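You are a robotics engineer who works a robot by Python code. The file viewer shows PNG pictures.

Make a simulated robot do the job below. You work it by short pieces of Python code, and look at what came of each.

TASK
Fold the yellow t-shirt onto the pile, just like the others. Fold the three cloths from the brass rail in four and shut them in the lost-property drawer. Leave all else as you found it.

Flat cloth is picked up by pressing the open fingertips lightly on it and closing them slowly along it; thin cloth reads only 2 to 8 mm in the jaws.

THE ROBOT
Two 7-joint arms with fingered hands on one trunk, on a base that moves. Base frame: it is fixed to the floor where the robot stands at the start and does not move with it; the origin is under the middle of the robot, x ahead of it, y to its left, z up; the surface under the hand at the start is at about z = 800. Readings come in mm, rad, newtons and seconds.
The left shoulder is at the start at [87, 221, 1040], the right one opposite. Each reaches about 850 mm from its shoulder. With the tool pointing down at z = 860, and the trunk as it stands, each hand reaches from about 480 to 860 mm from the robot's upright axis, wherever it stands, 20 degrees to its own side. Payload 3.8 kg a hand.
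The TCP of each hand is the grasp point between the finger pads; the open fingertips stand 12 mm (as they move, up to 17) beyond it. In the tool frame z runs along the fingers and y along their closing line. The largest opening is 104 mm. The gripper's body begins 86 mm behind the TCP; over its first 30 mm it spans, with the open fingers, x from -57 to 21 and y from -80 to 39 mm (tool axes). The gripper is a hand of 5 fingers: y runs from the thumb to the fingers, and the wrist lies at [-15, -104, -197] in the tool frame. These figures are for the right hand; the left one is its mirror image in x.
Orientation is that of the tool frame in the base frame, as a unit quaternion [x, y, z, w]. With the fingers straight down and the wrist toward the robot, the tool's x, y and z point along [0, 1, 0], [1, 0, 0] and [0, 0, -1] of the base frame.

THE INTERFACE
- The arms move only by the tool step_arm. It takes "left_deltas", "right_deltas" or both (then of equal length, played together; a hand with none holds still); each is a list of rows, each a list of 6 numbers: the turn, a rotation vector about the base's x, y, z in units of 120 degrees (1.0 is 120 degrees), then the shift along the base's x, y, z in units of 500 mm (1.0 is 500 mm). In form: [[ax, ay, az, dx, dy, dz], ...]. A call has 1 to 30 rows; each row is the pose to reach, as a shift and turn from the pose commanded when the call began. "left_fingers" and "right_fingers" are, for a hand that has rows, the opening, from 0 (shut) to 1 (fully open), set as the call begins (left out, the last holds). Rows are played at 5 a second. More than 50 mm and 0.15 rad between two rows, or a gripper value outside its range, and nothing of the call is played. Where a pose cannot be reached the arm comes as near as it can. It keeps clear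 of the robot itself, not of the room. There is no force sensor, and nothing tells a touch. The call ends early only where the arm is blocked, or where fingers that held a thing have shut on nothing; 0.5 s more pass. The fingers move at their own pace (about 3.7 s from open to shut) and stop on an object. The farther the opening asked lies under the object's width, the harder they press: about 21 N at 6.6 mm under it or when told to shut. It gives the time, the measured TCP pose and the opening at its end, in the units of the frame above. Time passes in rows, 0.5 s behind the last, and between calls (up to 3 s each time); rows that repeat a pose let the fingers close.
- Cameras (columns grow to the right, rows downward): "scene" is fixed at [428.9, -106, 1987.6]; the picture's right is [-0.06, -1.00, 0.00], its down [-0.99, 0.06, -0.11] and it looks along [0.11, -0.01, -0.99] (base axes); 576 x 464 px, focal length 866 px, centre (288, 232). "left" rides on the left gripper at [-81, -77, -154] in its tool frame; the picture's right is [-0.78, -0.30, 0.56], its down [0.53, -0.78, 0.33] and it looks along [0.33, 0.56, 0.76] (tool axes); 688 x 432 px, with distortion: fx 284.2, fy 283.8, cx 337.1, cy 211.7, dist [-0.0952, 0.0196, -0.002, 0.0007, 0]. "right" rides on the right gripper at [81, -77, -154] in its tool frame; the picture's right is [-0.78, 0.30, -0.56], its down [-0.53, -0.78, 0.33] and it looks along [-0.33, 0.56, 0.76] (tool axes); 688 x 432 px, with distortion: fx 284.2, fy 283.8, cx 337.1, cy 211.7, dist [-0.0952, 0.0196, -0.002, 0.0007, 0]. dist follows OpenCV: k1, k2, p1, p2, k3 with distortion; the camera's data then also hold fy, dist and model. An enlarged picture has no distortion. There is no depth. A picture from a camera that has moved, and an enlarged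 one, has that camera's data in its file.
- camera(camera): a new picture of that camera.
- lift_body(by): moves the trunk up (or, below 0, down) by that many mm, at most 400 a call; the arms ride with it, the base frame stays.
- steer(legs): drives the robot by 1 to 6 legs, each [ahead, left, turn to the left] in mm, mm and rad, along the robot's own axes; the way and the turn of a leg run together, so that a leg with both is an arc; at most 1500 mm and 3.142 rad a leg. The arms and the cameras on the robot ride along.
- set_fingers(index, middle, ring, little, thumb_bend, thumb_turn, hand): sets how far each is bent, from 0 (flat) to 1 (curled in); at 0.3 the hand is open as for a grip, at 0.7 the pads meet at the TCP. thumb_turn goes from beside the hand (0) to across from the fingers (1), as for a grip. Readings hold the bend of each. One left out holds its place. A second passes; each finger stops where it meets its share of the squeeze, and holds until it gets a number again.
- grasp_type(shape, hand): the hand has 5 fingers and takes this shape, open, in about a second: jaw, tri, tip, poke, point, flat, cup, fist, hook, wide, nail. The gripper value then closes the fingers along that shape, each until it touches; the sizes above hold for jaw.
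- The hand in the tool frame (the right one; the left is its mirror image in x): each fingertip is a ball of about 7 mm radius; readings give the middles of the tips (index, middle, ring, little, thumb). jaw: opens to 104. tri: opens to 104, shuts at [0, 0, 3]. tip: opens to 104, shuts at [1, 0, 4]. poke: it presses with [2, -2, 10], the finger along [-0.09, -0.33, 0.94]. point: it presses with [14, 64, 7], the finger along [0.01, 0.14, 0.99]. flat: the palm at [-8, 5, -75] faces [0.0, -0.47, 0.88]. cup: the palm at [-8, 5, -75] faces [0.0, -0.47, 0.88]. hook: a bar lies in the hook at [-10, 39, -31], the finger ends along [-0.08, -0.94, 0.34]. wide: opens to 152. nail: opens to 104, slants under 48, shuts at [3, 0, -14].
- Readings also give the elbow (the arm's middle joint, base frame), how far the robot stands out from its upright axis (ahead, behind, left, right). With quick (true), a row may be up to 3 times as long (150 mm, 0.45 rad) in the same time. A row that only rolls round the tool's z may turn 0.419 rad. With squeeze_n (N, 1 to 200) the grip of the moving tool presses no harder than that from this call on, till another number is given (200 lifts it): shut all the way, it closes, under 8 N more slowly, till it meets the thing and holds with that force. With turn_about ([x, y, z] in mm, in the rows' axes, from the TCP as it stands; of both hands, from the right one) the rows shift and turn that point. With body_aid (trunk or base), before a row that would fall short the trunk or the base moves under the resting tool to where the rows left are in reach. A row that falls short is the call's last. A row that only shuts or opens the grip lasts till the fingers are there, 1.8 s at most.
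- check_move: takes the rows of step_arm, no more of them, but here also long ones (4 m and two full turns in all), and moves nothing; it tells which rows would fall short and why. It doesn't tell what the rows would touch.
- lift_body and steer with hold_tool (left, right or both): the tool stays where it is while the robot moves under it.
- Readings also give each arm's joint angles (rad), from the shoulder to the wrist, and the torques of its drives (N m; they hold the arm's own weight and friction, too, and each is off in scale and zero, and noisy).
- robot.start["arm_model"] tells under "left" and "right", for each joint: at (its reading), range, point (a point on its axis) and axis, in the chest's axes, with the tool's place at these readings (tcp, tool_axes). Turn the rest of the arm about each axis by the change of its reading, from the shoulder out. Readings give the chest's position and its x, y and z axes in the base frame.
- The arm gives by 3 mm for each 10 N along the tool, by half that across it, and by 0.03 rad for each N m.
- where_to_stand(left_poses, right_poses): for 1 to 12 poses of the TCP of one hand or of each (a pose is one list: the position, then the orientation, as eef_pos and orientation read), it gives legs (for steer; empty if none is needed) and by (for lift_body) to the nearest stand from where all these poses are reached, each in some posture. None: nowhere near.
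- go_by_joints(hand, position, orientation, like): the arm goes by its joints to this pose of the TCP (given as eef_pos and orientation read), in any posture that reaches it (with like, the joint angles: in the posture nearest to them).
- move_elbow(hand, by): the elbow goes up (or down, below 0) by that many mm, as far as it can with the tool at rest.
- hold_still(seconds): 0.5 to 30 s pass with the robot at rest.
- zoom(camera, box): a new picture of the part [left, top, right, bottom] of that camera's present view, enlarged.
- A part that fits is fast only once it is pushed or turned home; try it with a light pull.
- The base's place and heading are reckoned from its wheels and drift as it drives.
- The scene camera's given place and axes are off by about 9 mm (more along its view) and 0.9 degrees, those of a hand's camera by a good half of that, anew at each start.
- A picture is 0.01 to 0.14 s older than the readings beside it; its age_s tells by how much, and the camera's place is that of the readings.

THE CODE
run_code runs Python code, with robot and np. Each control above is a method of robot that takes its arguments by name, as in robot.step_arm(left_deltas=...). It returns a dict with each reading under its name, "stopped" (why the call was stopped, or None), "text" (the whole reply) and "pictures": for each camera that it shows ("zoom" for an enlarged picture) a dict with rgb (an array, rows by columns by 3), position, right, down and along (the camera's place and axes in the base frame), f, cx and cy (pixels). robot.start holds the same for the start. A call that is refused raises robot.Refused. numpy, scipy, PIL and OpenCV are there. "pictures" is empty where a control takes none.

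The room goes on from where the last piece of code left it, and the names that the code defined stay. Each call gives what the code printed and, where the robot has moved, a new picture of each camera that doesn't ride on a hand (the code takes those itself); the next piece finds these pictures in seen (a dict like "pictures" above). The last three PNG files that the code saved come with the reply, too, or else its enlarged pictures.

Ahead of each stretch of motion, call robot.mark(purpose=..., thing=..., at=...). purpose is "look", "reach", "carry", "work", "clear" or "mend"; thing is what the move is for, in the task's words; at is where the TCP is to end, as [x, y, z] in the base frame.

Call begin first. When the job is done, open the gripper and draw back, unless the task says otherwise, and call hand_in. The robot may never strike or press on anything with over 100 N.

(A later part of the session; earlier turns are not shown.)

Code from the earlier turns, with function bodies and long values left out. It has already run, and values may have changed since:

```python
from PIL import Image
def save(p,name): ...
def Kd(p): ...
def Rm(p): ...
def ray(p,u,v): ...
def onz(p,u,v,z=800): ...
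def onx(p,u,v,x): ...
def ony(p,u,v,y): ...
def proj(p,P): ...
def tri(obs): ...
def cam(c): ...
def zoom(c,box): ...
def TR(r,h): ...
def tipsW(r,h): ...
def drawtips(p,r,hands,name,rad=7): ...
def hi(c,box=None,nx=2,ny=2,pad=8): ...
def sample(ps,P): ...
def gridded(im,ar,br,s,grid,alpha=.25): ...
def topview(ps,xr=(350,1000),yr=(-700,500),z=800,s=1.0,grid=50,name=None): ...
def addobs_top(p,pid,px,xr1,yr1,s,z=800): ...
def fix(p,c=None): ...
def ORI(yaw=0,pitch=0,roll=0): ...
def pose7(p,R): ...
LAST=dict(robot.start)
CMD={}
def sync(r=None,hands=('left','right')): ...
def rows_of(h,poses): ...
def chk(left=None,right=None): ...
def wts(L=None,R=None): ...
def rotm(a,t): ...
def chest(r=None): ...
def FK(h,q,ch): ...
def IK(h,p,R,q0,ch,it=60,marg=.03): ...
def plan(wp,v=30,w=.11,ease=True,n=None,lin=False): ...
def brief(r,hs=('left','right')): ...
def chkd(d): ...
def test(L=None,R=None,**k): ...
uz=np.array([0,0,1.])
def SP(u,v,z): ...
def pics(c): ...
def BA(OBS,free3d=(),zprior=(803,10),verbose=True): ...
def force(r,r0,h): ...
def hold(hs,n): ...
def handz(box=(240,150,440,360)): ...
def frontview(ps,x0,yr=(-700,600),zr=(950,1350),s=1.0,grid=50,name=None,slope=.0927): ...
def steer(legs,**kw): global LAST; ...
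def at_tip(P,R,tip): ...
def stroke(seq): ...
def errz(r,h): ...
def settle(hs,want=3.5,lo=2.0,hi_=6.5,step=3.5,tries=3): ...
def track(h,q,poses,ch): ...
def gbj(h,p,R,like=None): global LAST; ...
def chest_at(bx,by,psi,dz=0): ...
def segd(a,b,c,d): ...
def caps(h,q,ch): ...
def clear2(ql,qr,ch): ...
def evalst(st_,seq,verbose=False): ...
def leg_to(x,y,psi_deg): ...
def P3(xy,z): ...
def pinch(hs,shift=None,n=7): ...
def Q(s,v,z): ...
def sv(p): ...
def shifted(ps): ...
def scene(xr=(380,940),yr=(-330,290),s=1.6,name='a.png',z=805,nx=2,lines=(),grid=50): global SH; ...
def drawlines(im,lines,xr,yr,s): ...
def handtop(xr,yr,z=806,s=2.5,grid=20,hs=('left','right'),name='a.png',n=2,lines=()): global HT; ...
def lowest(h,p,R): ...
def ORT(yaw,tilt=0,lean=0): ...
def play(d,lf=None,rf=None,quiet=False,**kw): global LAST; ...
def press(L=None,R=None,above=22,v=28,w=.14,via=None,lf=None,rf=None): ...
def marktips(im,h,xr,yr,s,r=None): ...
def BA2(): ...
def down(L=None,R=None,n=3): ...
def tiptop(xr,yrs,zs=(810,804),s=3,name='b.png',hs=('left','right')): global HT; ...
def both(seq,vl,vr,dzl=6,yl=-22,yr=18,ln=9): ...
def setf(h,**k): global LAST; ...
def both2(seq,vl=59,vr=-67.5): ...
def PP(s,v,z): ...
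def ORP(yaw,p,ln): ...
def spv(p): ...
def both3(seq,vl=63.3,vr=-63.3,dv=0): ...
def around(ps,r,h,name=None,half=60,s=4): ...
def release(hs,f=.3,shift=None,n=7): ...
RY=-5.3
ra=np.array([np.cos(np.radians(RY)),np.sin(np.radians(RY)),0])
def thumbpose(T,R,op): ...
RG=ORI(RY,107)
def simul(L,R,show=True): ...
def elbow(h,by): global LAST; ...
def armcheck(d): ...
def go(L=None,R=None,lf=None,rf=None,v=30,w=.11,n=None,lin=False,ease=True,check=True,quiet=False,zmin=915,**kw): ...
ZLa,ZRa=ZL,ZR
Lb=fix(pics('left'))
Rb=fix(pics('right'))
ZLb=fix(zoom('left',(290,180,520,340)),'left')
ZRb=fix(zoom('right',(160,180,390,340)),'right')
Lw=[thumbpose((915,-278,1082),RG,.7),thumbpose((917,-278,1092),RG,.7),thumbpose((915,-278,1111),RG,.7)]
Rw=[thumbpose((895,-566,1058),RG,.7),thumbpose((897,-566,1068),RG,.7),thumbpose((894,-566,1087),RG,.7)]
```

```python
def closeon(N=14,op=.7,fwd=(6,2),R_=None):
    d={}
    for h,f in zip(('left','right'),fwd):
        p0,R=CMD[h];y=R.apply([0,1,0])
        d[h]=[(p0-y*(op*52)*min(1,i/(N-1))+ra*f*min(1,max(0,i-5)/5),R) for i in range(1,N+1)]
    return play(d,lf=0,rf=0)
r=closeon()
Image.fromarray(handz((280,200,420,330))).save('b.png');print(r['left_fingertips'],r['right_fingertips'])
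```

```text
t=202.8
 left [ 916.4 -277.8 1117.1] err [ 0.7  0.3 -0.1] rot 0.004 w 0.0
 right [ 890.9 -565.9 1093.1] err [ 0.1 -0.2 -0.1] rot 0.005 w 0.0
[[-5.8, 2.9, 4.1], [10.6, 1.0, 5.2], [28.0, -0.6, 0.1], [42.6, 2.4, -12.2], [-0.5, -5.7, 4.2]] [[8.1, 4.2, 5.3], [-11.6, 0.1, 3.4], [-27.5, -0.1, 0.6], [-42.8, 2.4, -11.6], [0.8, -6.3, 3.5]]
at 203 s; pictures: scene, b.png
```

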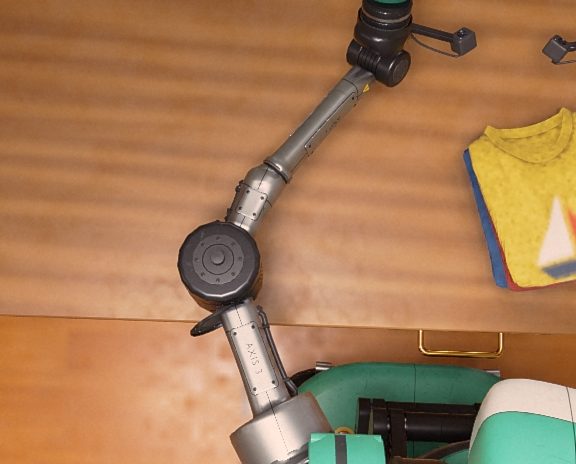

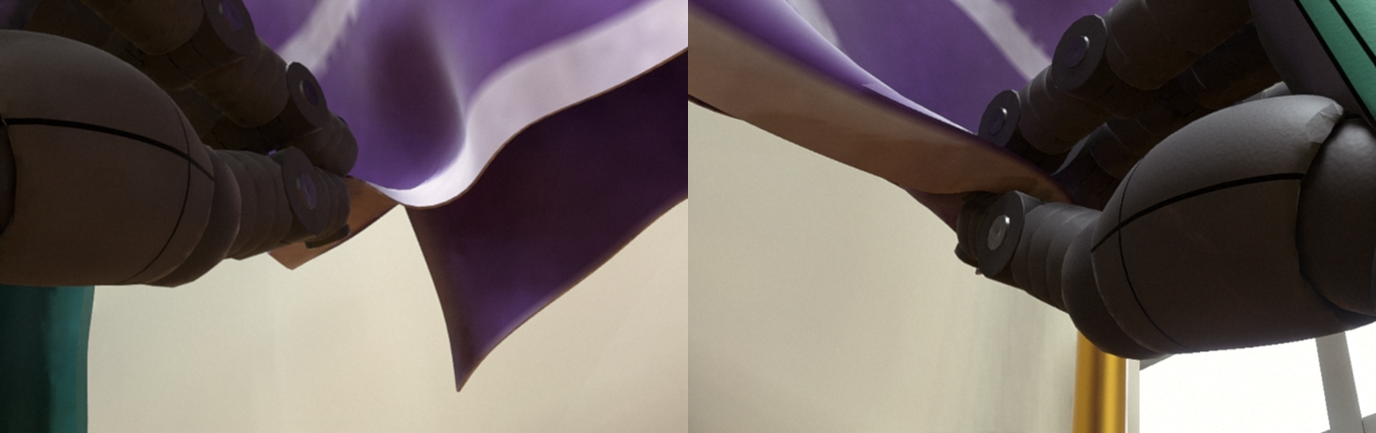

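```python
robot.mark(purpose='carry',thing='purple cloth',at=[560,-530,1290])
M0=(CMD['left'][0]+CMD['right'][0])/2;M0[2]=0
WG=np.linalg.norm(CMD['left'][0]-CMD['right'][0]);print(WG)
def pair(M,seq,wg,yaw=None):
    yaw=RY if yaw is None else yaw
    a=np.array([np.cos(np.radians(yaw)),np.sin(np.radians(yaw)),0]);b=np.array([-a[1],a[0],0])
    return [(M+a*s+b*wg/2+uz*(z+3),ORI(yaw,p)) for s,z,p in seq],[(M+a*s-b*wg/2+uz*(z-3),ORI(yaw,p)) for s,z,p in seq]
Lw,Rw=pair(M0,[(-40,1118,102),(-130,1165,88)],WG-2)
r=go(Lw,Rw,v=18)
Image.fromarray(np.hstack([cam('left')['rgb'],cam('right')['rgb']])).save('a.png')
```

```text
289.7092679149533
t=205.3
 left [ 787.5 -267.  1167.7] err [ 0.4 -0.4 -0.3] rot 0.007 w 0.0
 right [ 760.4 -553.5 1161.3] err [-0.1 -0.4 -0.7] rot 0.005 w 0.0
at 205 s; pictures: scene, a.png
```

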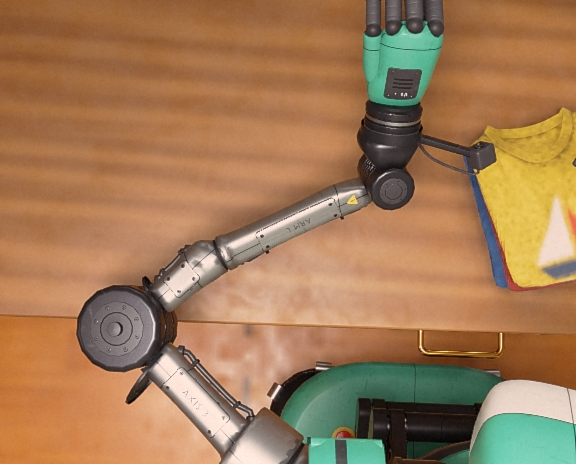

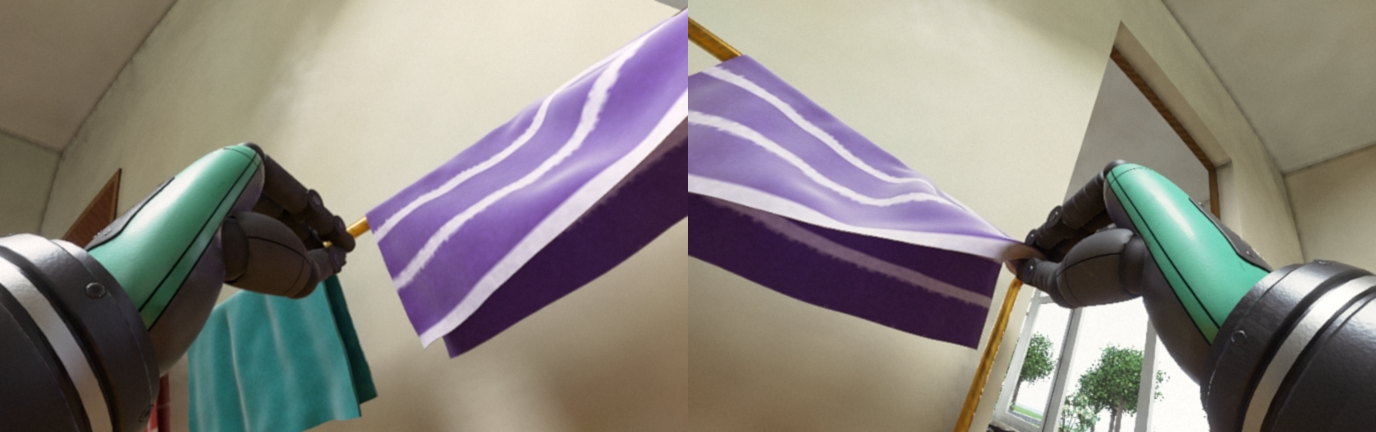

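```python
Lc=fix(zoom('left',(370,280,520,390)),'left')
robot.mark(purpose='mend',thing='purple cloth',at=[910,-285,1125])
RG2=ORI(RY,122)
r=go(L=[((815,-275,1140),ORI(RY,104)),thumbpose((862,-288,1082),RG2,.55)],lf=.55,v=18)
Ld=fix(zoom('left',(300,230,500,390)),'left')
Image.fromarray(np.hstack([Lc['rgb'],Ld['rgb']])).save('a.png');print(r['left_elbow'])
```

```text
t=207.3
 left [ 841.6 -286.1 1110.4] err [ 1.4 -0.1 -0.5] rot 0.005 w 57.5
[493.1, -39.2, 972.1]
at 207 s; pictures: scene, a.png
```

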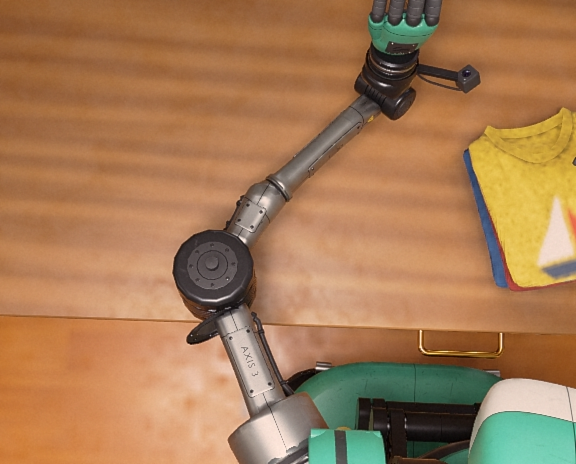

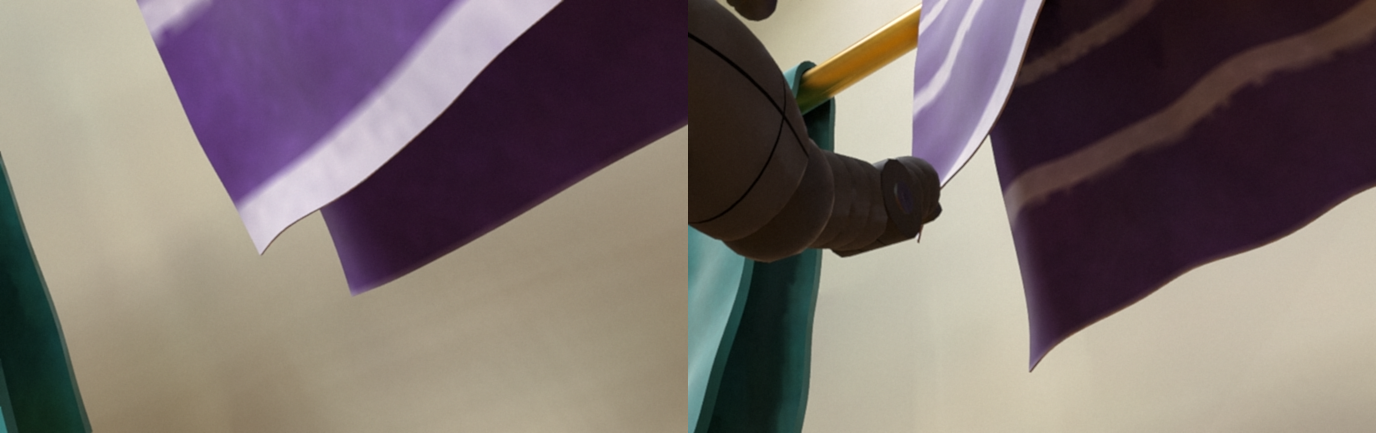

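```python
print(tri([(Lc,262,254),(Ld,231,243)]),tri([(Lc,352,295),(Ld,343,372)]))
# bottom edge of the front layer: match by epipolar search
eA=np.array([(262,254),(275,236),(295,220),(322,208),(370,176),(420,135),(470,85),(520,35),(560,0)],float)
eB=np.array([(231,243),(240,212),(253,188),(275,165),(300,135),(320,95),(340,45),(356,0)],float)
def densify(e,n=30): return np.vstack([np.linspace(a,b,n) for a,b in zip(e[:-1],e[1:])])
for a in eA[:6]:
    best=min((tri([(Lc,*a),(Ld,*b)]) for b in densify(eB,12)),key=lambda t:t[1][0]);print(a,best[0].round(0),round(best[1][0],1))
```

```text
(array([ 894.45222256, -272.09441924, 1099.22787008]), [0.3203846271067764, 0.3203846271068307]) (array([ 940.11258433, -280.02213278, 1083.64400464]), [0.17446082317989667, 0.1744608231800862])
[262. 254.] [ 894. -273. 1099.] 0.0
[275. 236.] [ 888. -278. 1102.] 0.0
[295. 220.] [ 884. -285. 1103.] 0.1
[322. 208.] [ 880. -292. 1103.] 0.0
[370. 176.] [ 874. -306. 1105.] 0.1
[420. 135.] [ 864. -319. 1107.] 0.2
at 207 s; pictures: none, as the robot has not moved
```

```python
r=go(L=[thumbpose((902,-290,1087),RG2,.55),thumbpose((904,-290,1098),RG2,.55),thumbpose((902,-290,1124),RG2,.55)],v=12,lin=True)
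A=zoom('left',(280,190,450,340))['rgb']
def closeon(hs,op,fwd=0):
    N=int(np.ceil(op*18.5))+1;d={}
    for h in hs:
        p0,R=CMD[h];y=R.apply([0,1,0])
        d[h]=[(p0-y*(op*52)*min(1,i/(N-1))+ra*fwd*i/N,R) for i in range(1,N+1)]
    return play(d,lf=0 if 'left' in hs else None,rf=0 if 'right' in hs else None)
r=closeon(['left'],.55)
Image.fromarray(np.hstack([A,zoom('left',(280,190,450,340))['rgb']])).save('a.png')
```

```text
t=209.4
 left [ 881.5 -288.  1152.4] err [ 1.3 -0.  -0.5] rot 0.006 w 57.5
t=212.3
 left [ 896.2 -290.  1128.4] err [ 0.9 -0.6 -0.3] rot 0.006 w 0.0
at 212 s; pictures: scene, a.png
```

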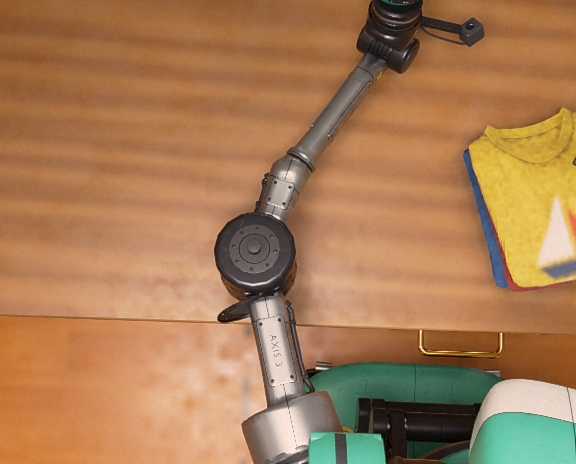

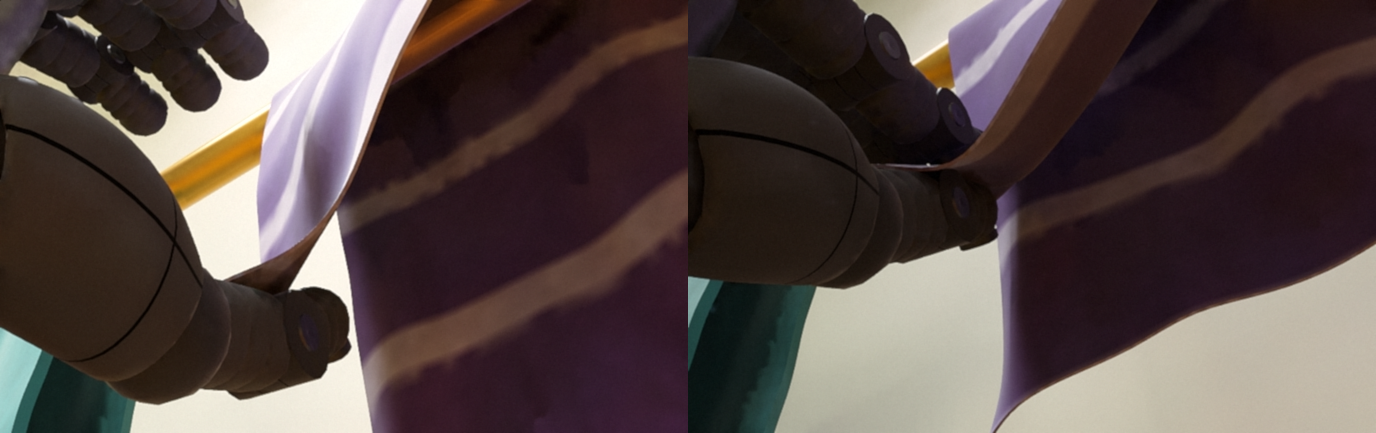

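```python
robot.mark(purpose='carry',thing='purple cloth',at=[560,-530,1290])
WG=284
Lw,Rw=pair(M0,[(-130,1168,90),(-220,1250,68),(-300,1290,50)],WG)
simul(Lw,Rw);r=go(Lw,Rw,v=22)
Image.fromarray(np.hstack([cam('left')['rgb'],cam('right')['rgb']])).save('a.png');print(r['left_elbow'],r['right_elbow'])
```

```text
ik [0. 0.] clear [74. 24.] min z elbow/wrist [ 984.  942. 1021. 1061.] elbows [ 418.   48. 1146.] [ 363. -805. 1152.]
t=216.4
 left [ 617.9 -252.5 1292.9] err [ 0.2  0.3 -0.1] rot 0.007 w 0.0
 right [ 591.  -535.2 1287. ] err [-0.4  0.4  0. ] rot 0.001 w 0.0
[412.9, 51.1, 1149.2] [362.9, -804.1, 1152.0]
at 216 s; pictures: scene, a.png
```

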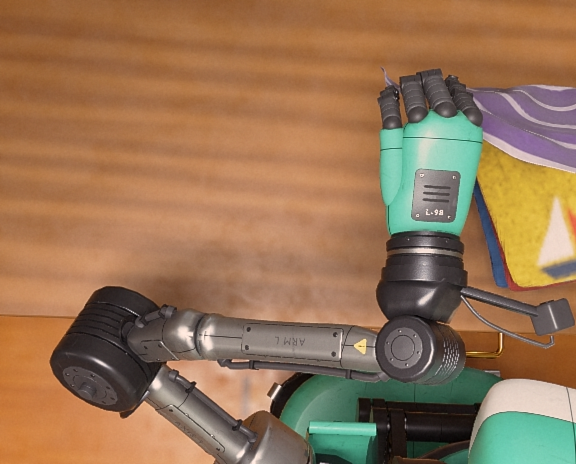

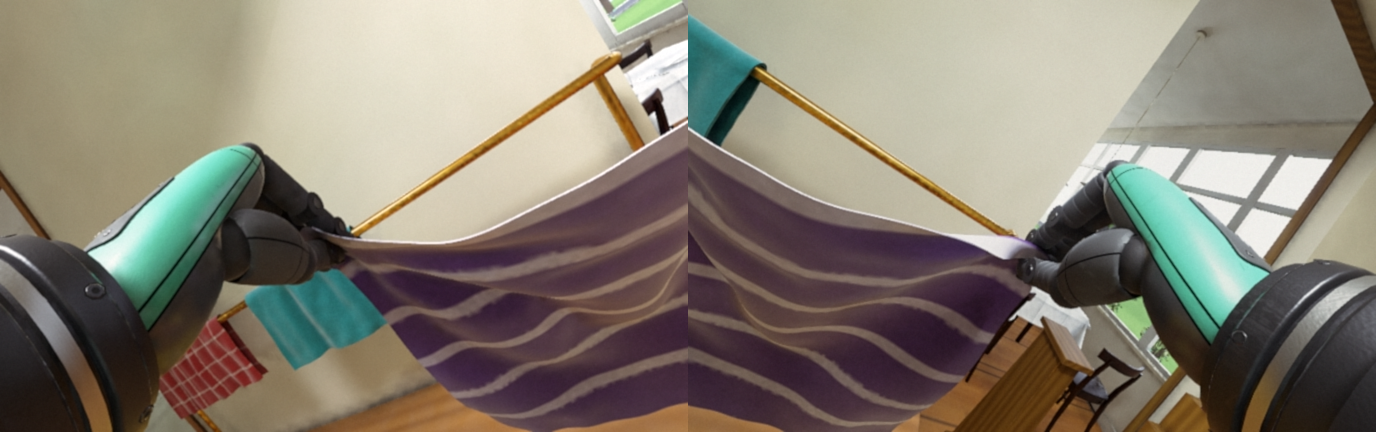

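```python
robot.mark(purpose='carry',thing='purple cloth',at=[505,-270,822])
r=steer([leg_to(-10,-75,RY)])
Image.fromarray(np.hstack([cam('left')['rgb'],cam('right')['rgb']])).save('a.png')
M1=(CMD['left'][0]+CMD['right'][0])/2;print(M1)
```

```text
steer None [-14.5, -83.3, -0.092] [481.9, 26.3, 1292.3] [452.3, -256.1, 1285.8] [500.0, 380.0, 510.0, 490.0]
[ 467.1  -114.9  1289.05]
at 219 s; pictures: scene, a.png
```

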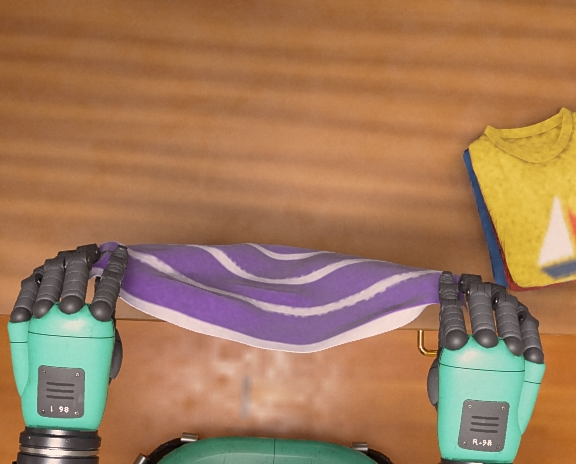

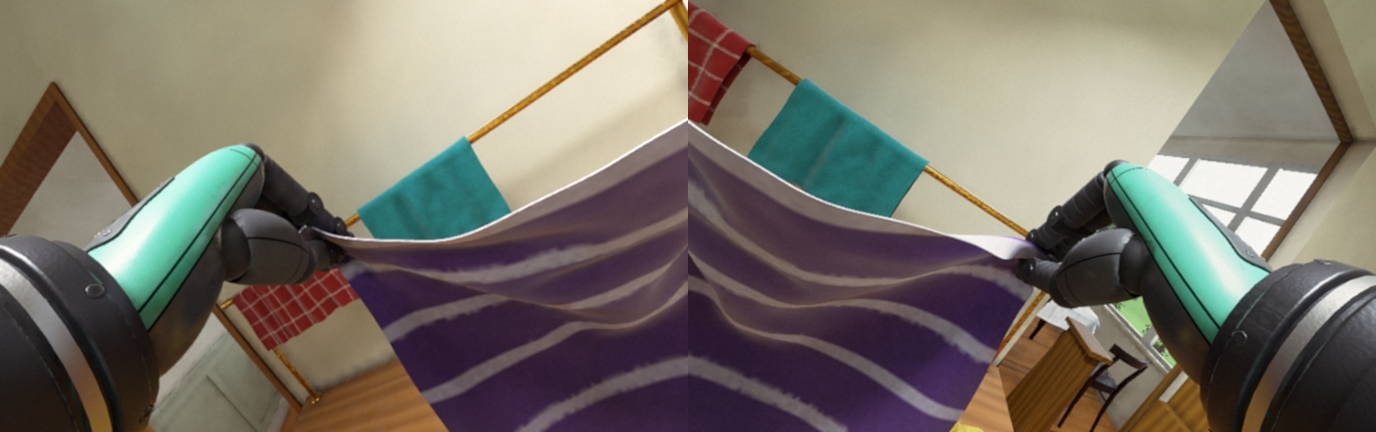

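```python
WG=298
M1=np.array([0,-115+467*.0927,0.])   # pair(): s is then about the x of the hands' middle
robot.mark(purpose='work',thing='purple cloth',at=[505,-270,822])
Lw,Rw=pair(M1,[(452,1200,45),(452,1128,42),(495,1105,40),(680,955,30)],WG)
simul(Lw,Rw);r=go(Lw,Rw,v=24)
OFF=np.array([0.,0,0])
scene(xr=(420,800),yr=(-340,100),s=2,z=802)
Image.fromarray(np.hstack([cam('left')['rgb'],cam('right')['rgb']])).save('b.png')
```

```text
ik [20. 20.] clear [ 78. -22.] min z elbow/wrist [ 997. 1076. 1025. 1070.] elbows [323. 310. 997.] [ 255. -522. 1025.]
NOT MOVED: left hand would fall short: row 8 (row 8: joint 4 at its end (1 is at the shoulder); short by 18.0 mm and 0.017 rad; another posture of the arm reaches the last pose; with body_aid the robot looks for a place from which the rows are in reach)
right hand would fall short: row 8 (row 8: joint 4 at its end (1 is at the shoulder); short by 18.0 mm and 0.017 rad; another posture of the arm reaches the last pose; with body_aid the robot looks for a place from which the rows are in reach)
Traceback (most recent call last):
  File "code104", line 6, in <module>
    simul(Lw,Rw);r=go(Lw,Rw,v=24)
                   ~~^^^^^^^^^^^^
  File "code92", line 23, in go
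    if 'every row' not in t: print('NOT MOVED:',t);raise RuntimeError('unreachable')
                                                   ^^^^^^^^^^^^^^^^^^^^^^^^^^^^^^^^^
RuntimeError: unreachable
at 219 s; pictures: scene
```

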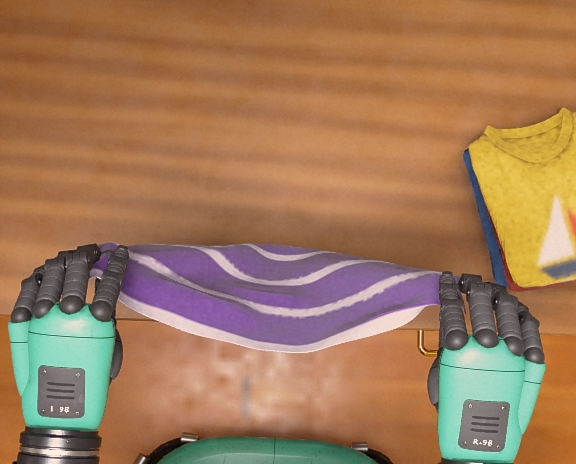

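```python
Lw,Rw=pair(M1,[(468,1205,34),(468,1130,22),(510,1106,20),(695,955,20)],WG)
simul(Lw,Rw);r=go(Lw,Rw,v=24)
OFF=np.array([0.,0,0])
scene(xr=(420,800),yr=(-340,100),s=2,z=802)
Image.fromarray(np.hstack([cam('left')['rgb'],cam('right')['rgb']])).save('b.png')
```

```text
ik [0. 0.] clear [78. 29.] min z elbow/wrist [1039. 1107. 1027. 1101.] elbows [ 339.  293. 1039.] [ 276. -501. 1027.]
t=225.7
 left [704.7  14.4 958.2] err [-1.1  1.9  0.2] rot 0.004 w 0.0
 right [ 677.5 -282.5  952.6] err [-0.8  1.8  0.6] rot 0.003 w 0.0
at 226 s; pictures: scene, a.png, b.png
```

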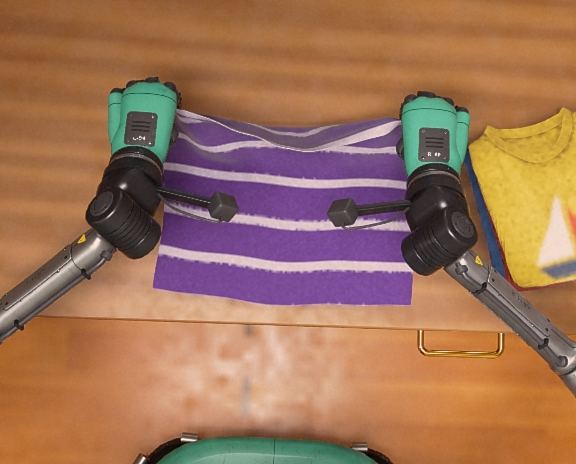

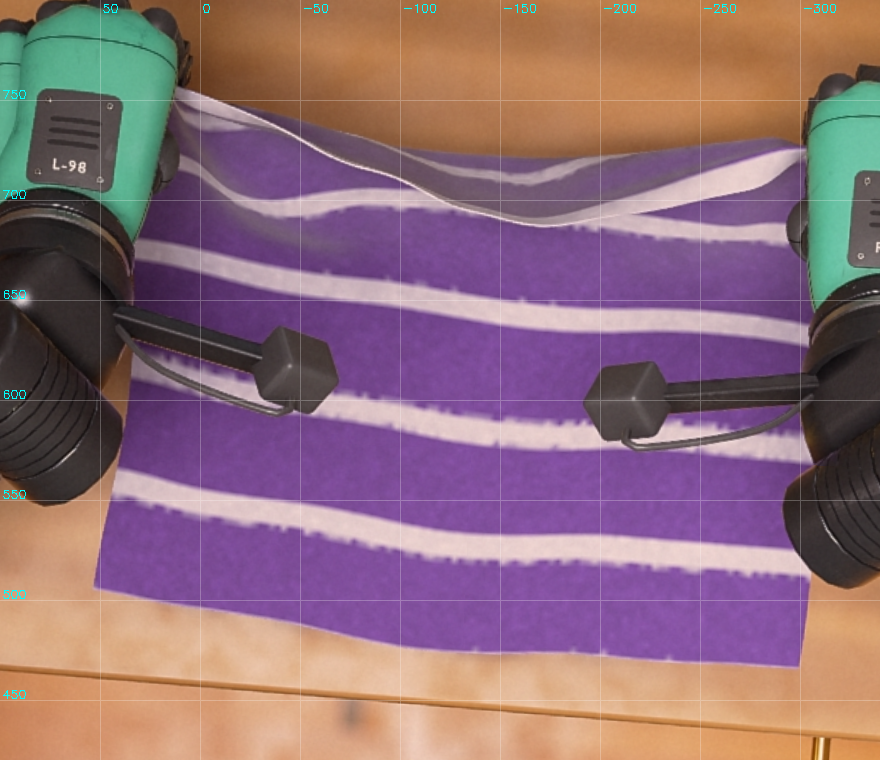

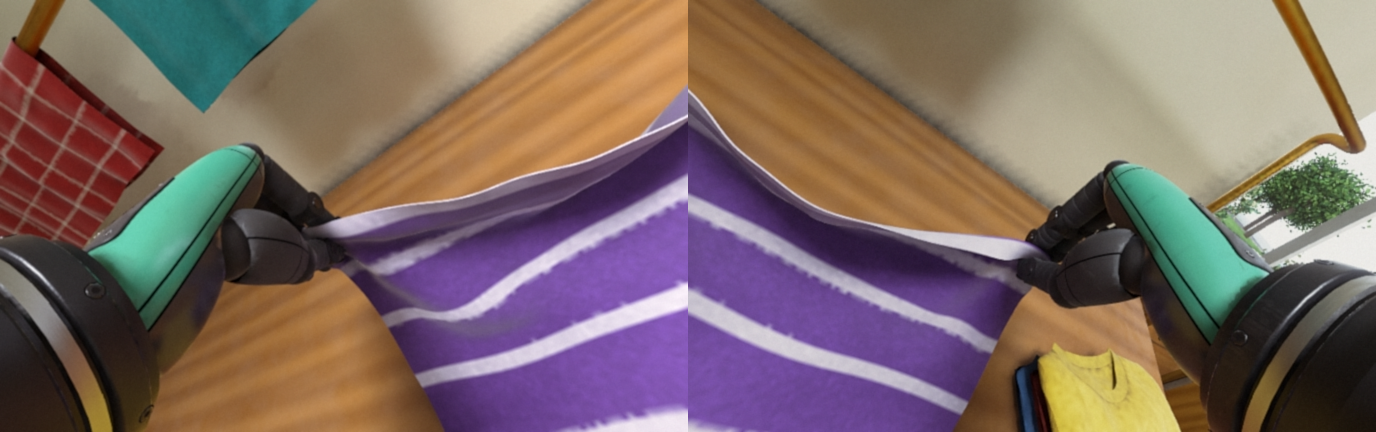

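```python
def seg2(TL,TR,seq,yaw):
    """end points TL,TR (xy); seq of (ahead of the end, z, pitch, narrower by)"""
    a=np.array([np.cos(np.radians(yaw)),np.sin(np.radians(yaw)),0]);b=np.array([-a[1],a[0],0])
    return [(P3(TL,z+3)+a*s-b*n/2,ORI(yaw,p)) for s,z,p,n in seq],[(P3(TR,z-3)+a*s+b*n/2,ORI(yaw,p)) for s,z,p,n in seq]
Lw,Rw=seg2((533,25),(495,-280),[(130,935,28,5),(50,866,38,2),(0,826,45,0)],-6.3)
simul(Lw,Rw);r=go(Lw,Rw,v=20)
scene(xr=(420,800),yr=(-340,100),s=2,z=804)
Image.fromarray(np.hstack([cam('left')['rgb'],cam('right')['rgb']])).save('b.png')
```

```text
ik [0. 0.] clear [ 89. 102.] min z elbow/wrist [964. 895. 955. 889.] elbows [242. 375. 964.] [ 156. -569.  955.]
t=229.1
 left [531.4  26.6 829.3] err [-1.6  1.6  0.3] rot 0.003 w 0.0
 right [ 494.2 -278.3  823.3] err [-0.8  1.7  0.3] rot 0.002 w 0.0
at 229 s; pictures: scene, a.png, b.png
```

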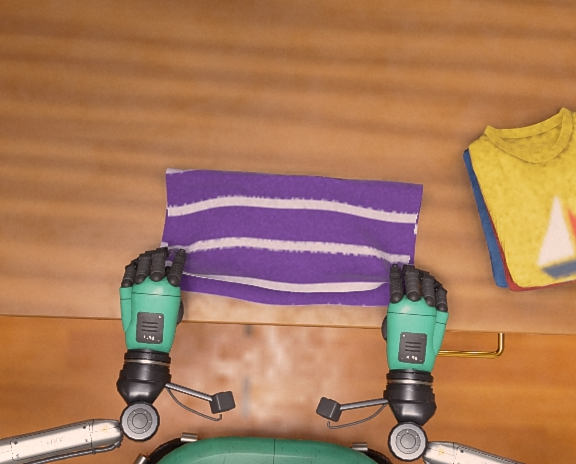

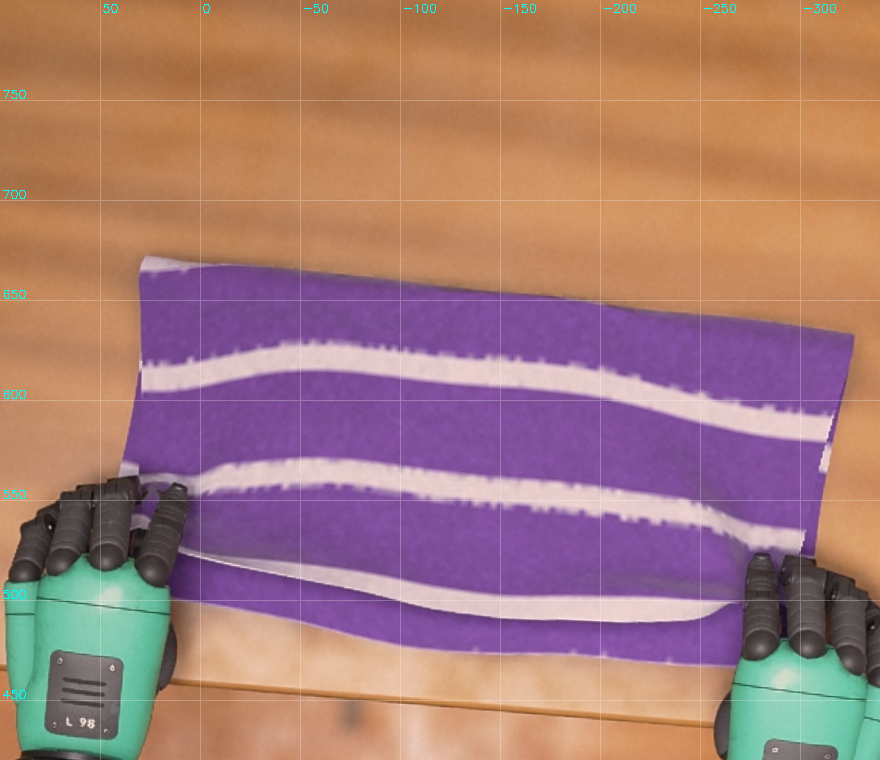

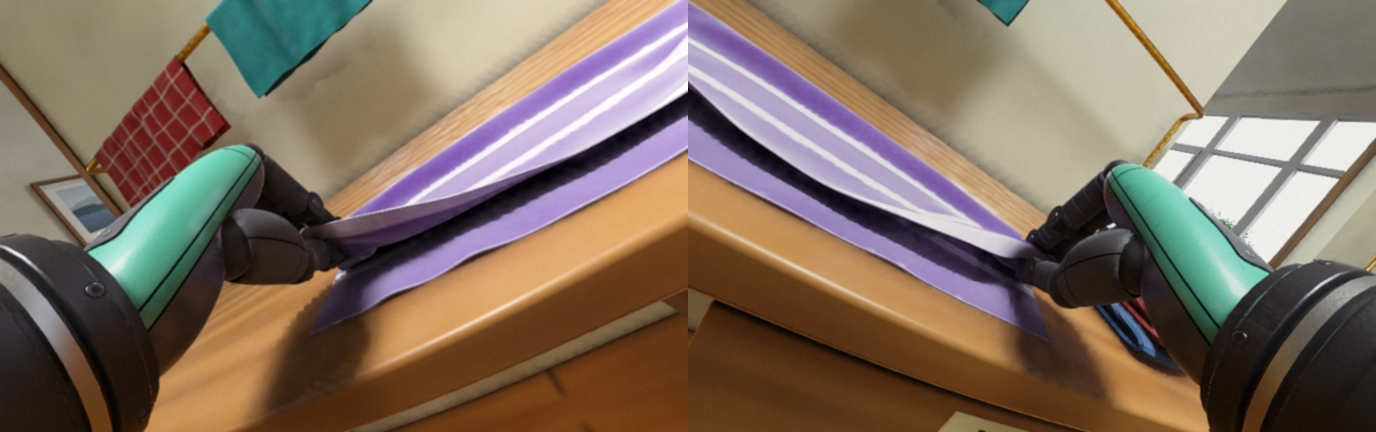

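```python
robot.mark(purpose='clear',thing='purple cloth',at=[455,-277,860])
Lw,Rw=seg2((527,25),(489,-280),[(0,824,45,0)],-6.3);r=go(Lw,Rw,n=1,quiet=True)
r=release(['left','right'],.3,{'left':13,'right':13},n=6)
A=handz((220,150,480,370))
Lw,Rw=seg2((527,25),(489,-280),[(-22,834,36,0),(-30,862,26,0)],-6.3);simul(Lw,Rw);r=go(Lw,Rw,v=12)
scene(xr=(420,800),yr=(-340,100),s=2,z=804)
Image.fromarray(np.vstack([A,np.hstack([cam('left')['rgb'],cam('right')['rgb']])])).save('b.png')
```

```text
t=231.9
 left [535.1  25.3 836.2] err [-1.   1.3  0. ] rot 0.003 w 31.1
 right [ 497.5 -278.6  831.1] err [-0.6  2.4  0.9] rot 0.002 w 32.9
ik [33. 47.] clear [98. 92.] min z elbow/wrist [944. 911. 960. 905.] elbows [232. 373. 944.] [ 166. -576. 1009.]
NOT MOVED: left hand would fall short: row 4, 5, 6, 7 (row 4: joint 4 at its end (1 is at the shoulder); short by 7.0 mm and 0.052 rad; the last pose is in reach with the trunk moved by 50.0 mm; with body_aid the robot looks for a place from which the rows are in reach)
right hand would fall short: row 3, 4, 5, 6, 7 (row 3: joint 4 at its end (1 is at the shoulder); short by 6.0 mm and 0.035 rad; the last pose is in reach with the trunk moved by 50.0 mm; with body_aid the robot looks for a place from which the rows are in reach)
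Traceback (most recent call last):
  File "code107", line 6, in <module>
    Lw,Rw=seg2((527,25),(489,-280),[(-22,834,36,0),(-30,862,26,0)],-6.3);simul(Lw,Rw);r=go(Lw,Rw,v=12)
                                                                                        ~~^^^^^^^^^^^^
  File "code92", line 23, in go
    if 'every row' not in t: print('NOT MOVED:',t);raise RuntimeError('unreachable')
                                                   ^^^^^^^^^^^^^^^^^^^^^^^^^^^^^^^^^
RuntimeError: unreachable
at 232 s; pictures: scene, 815_zoom.png, 816_zoom.png
```

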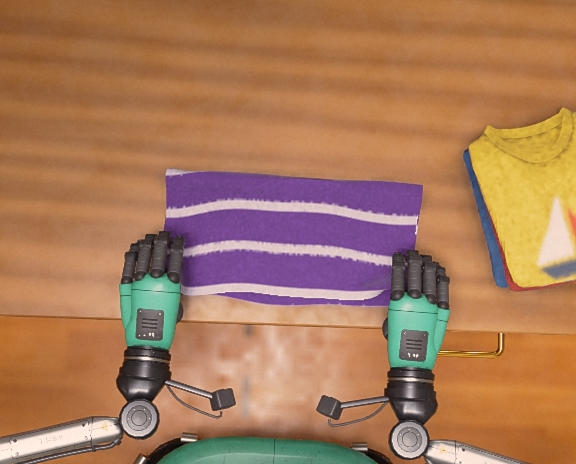

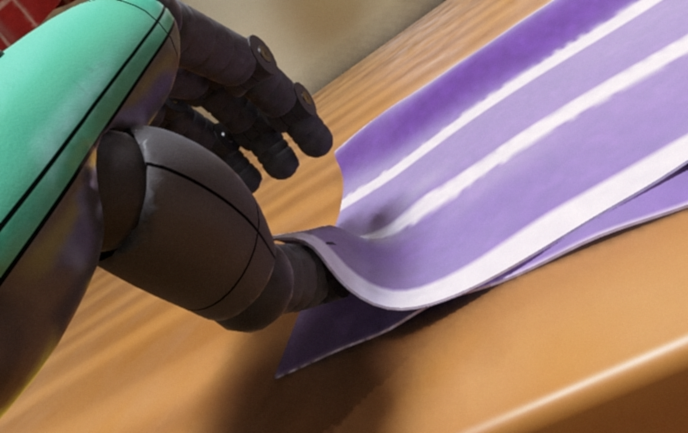

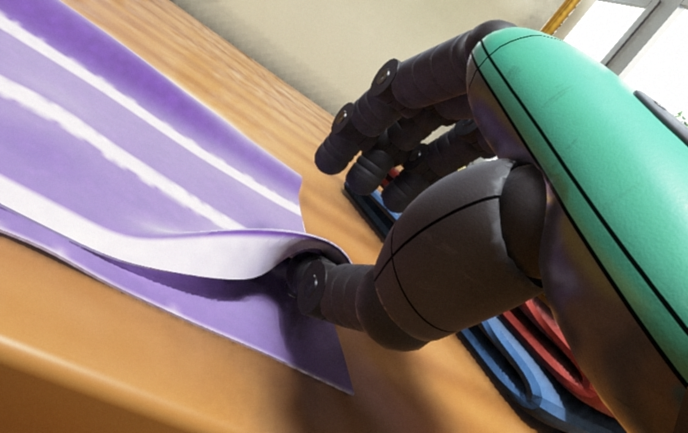

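```python
pl,pr=CMD['left'][0],CMD['right'][0];b_=np.array([np.sin(np.radians(6.3)),np.cos(np.radians(6.3)),0])
Lw=[(pl+b_*38+np.array([-6,0,-1]),ORI(-6.3,40)),(pl+b_*46+np.array([-6,0,30]),ORI(-6.3,30))]
Rw=[(pr-b_*36+np.array([-6,0,-1]),ORI(-6.3,40)),(pr-b_*40+np.array([-4,0,36]),ORI(-6.3,28))]
simul(Lw,Rw);r=go(Lw,Rw,v=10)
scene(xr=(420,800),yr=(-360,100),s=2,z=804)
Image.fromarray(np.hstack([cam('left')['rgb'],cam('right')['rgb']])).save('b.png')
```

```text
ik [0. 7.] clear [129. 106.] min z elbow/wrist [975. 907. 968. 901.] elbows [ 208.  402. 1012.] [ 125. -590. 1010.]
t=234.3
 left [534.2  70.7 866.4] err [-1.   1.   0.2] rot 0.002 w 31.1
 right [ 488.6 -318.8  866.9] err [-1.1  2.   0.7] rot 0.006 w 32.9
at 234 s; pictures: scene, a.png, b.png
```

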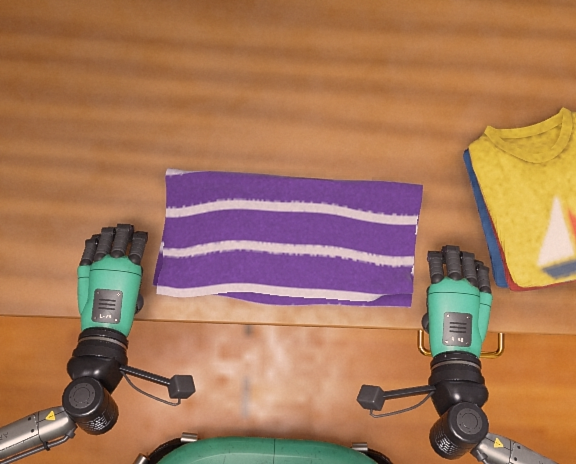

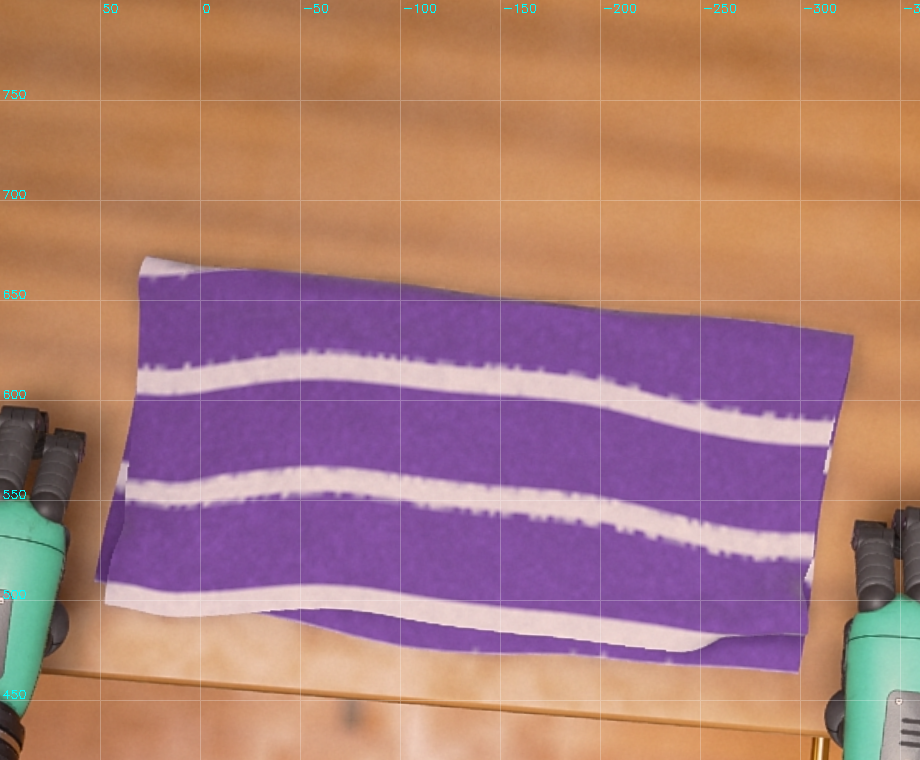

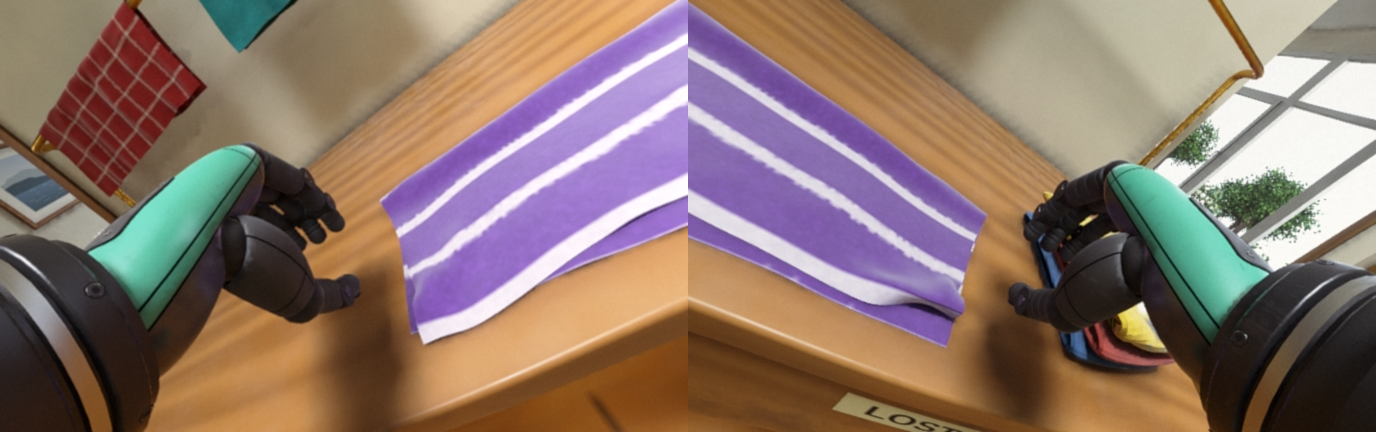

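```python
p=cam('scene'); 
Image.fromarray(p['rgb']).resize((1152,928),Image.LANCZOS).save('a.png')
```

```text
at 234 s; pictures: a.png
```

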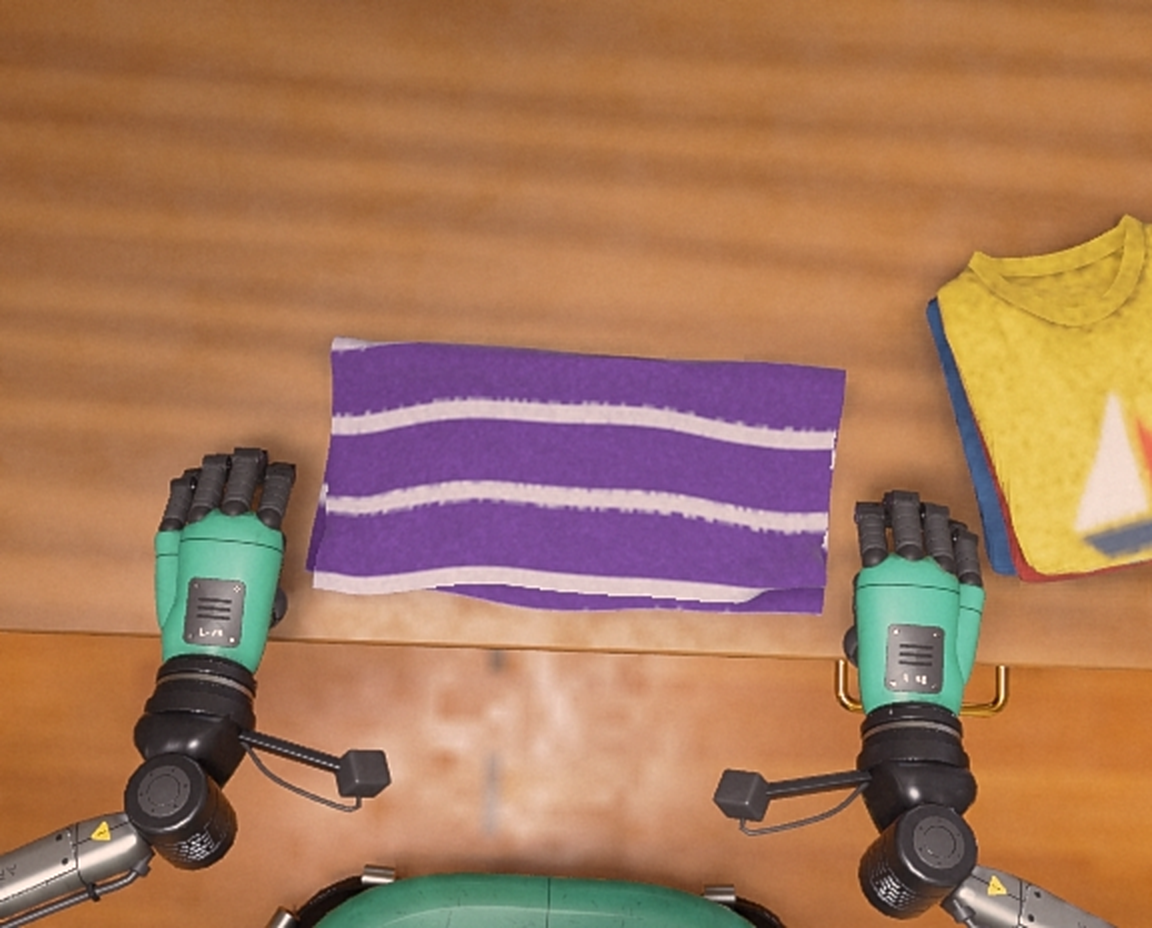

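```python
pl=cam('left');pr=cam('right')
Image.fromarray(pl['rgb']).resize((1376,864),Image.LANCZOS).save('a.png')
Image.fromarray(pr['rgb']).resize((1376,864),Image.LANCZOS).save('b.png')
print(pl['position'],pr['position'])
```

```text
[381.2   5.2 962.5] [ 357.7 -223.   966.6]
at 234 s; pictures: a.png, b.png
```

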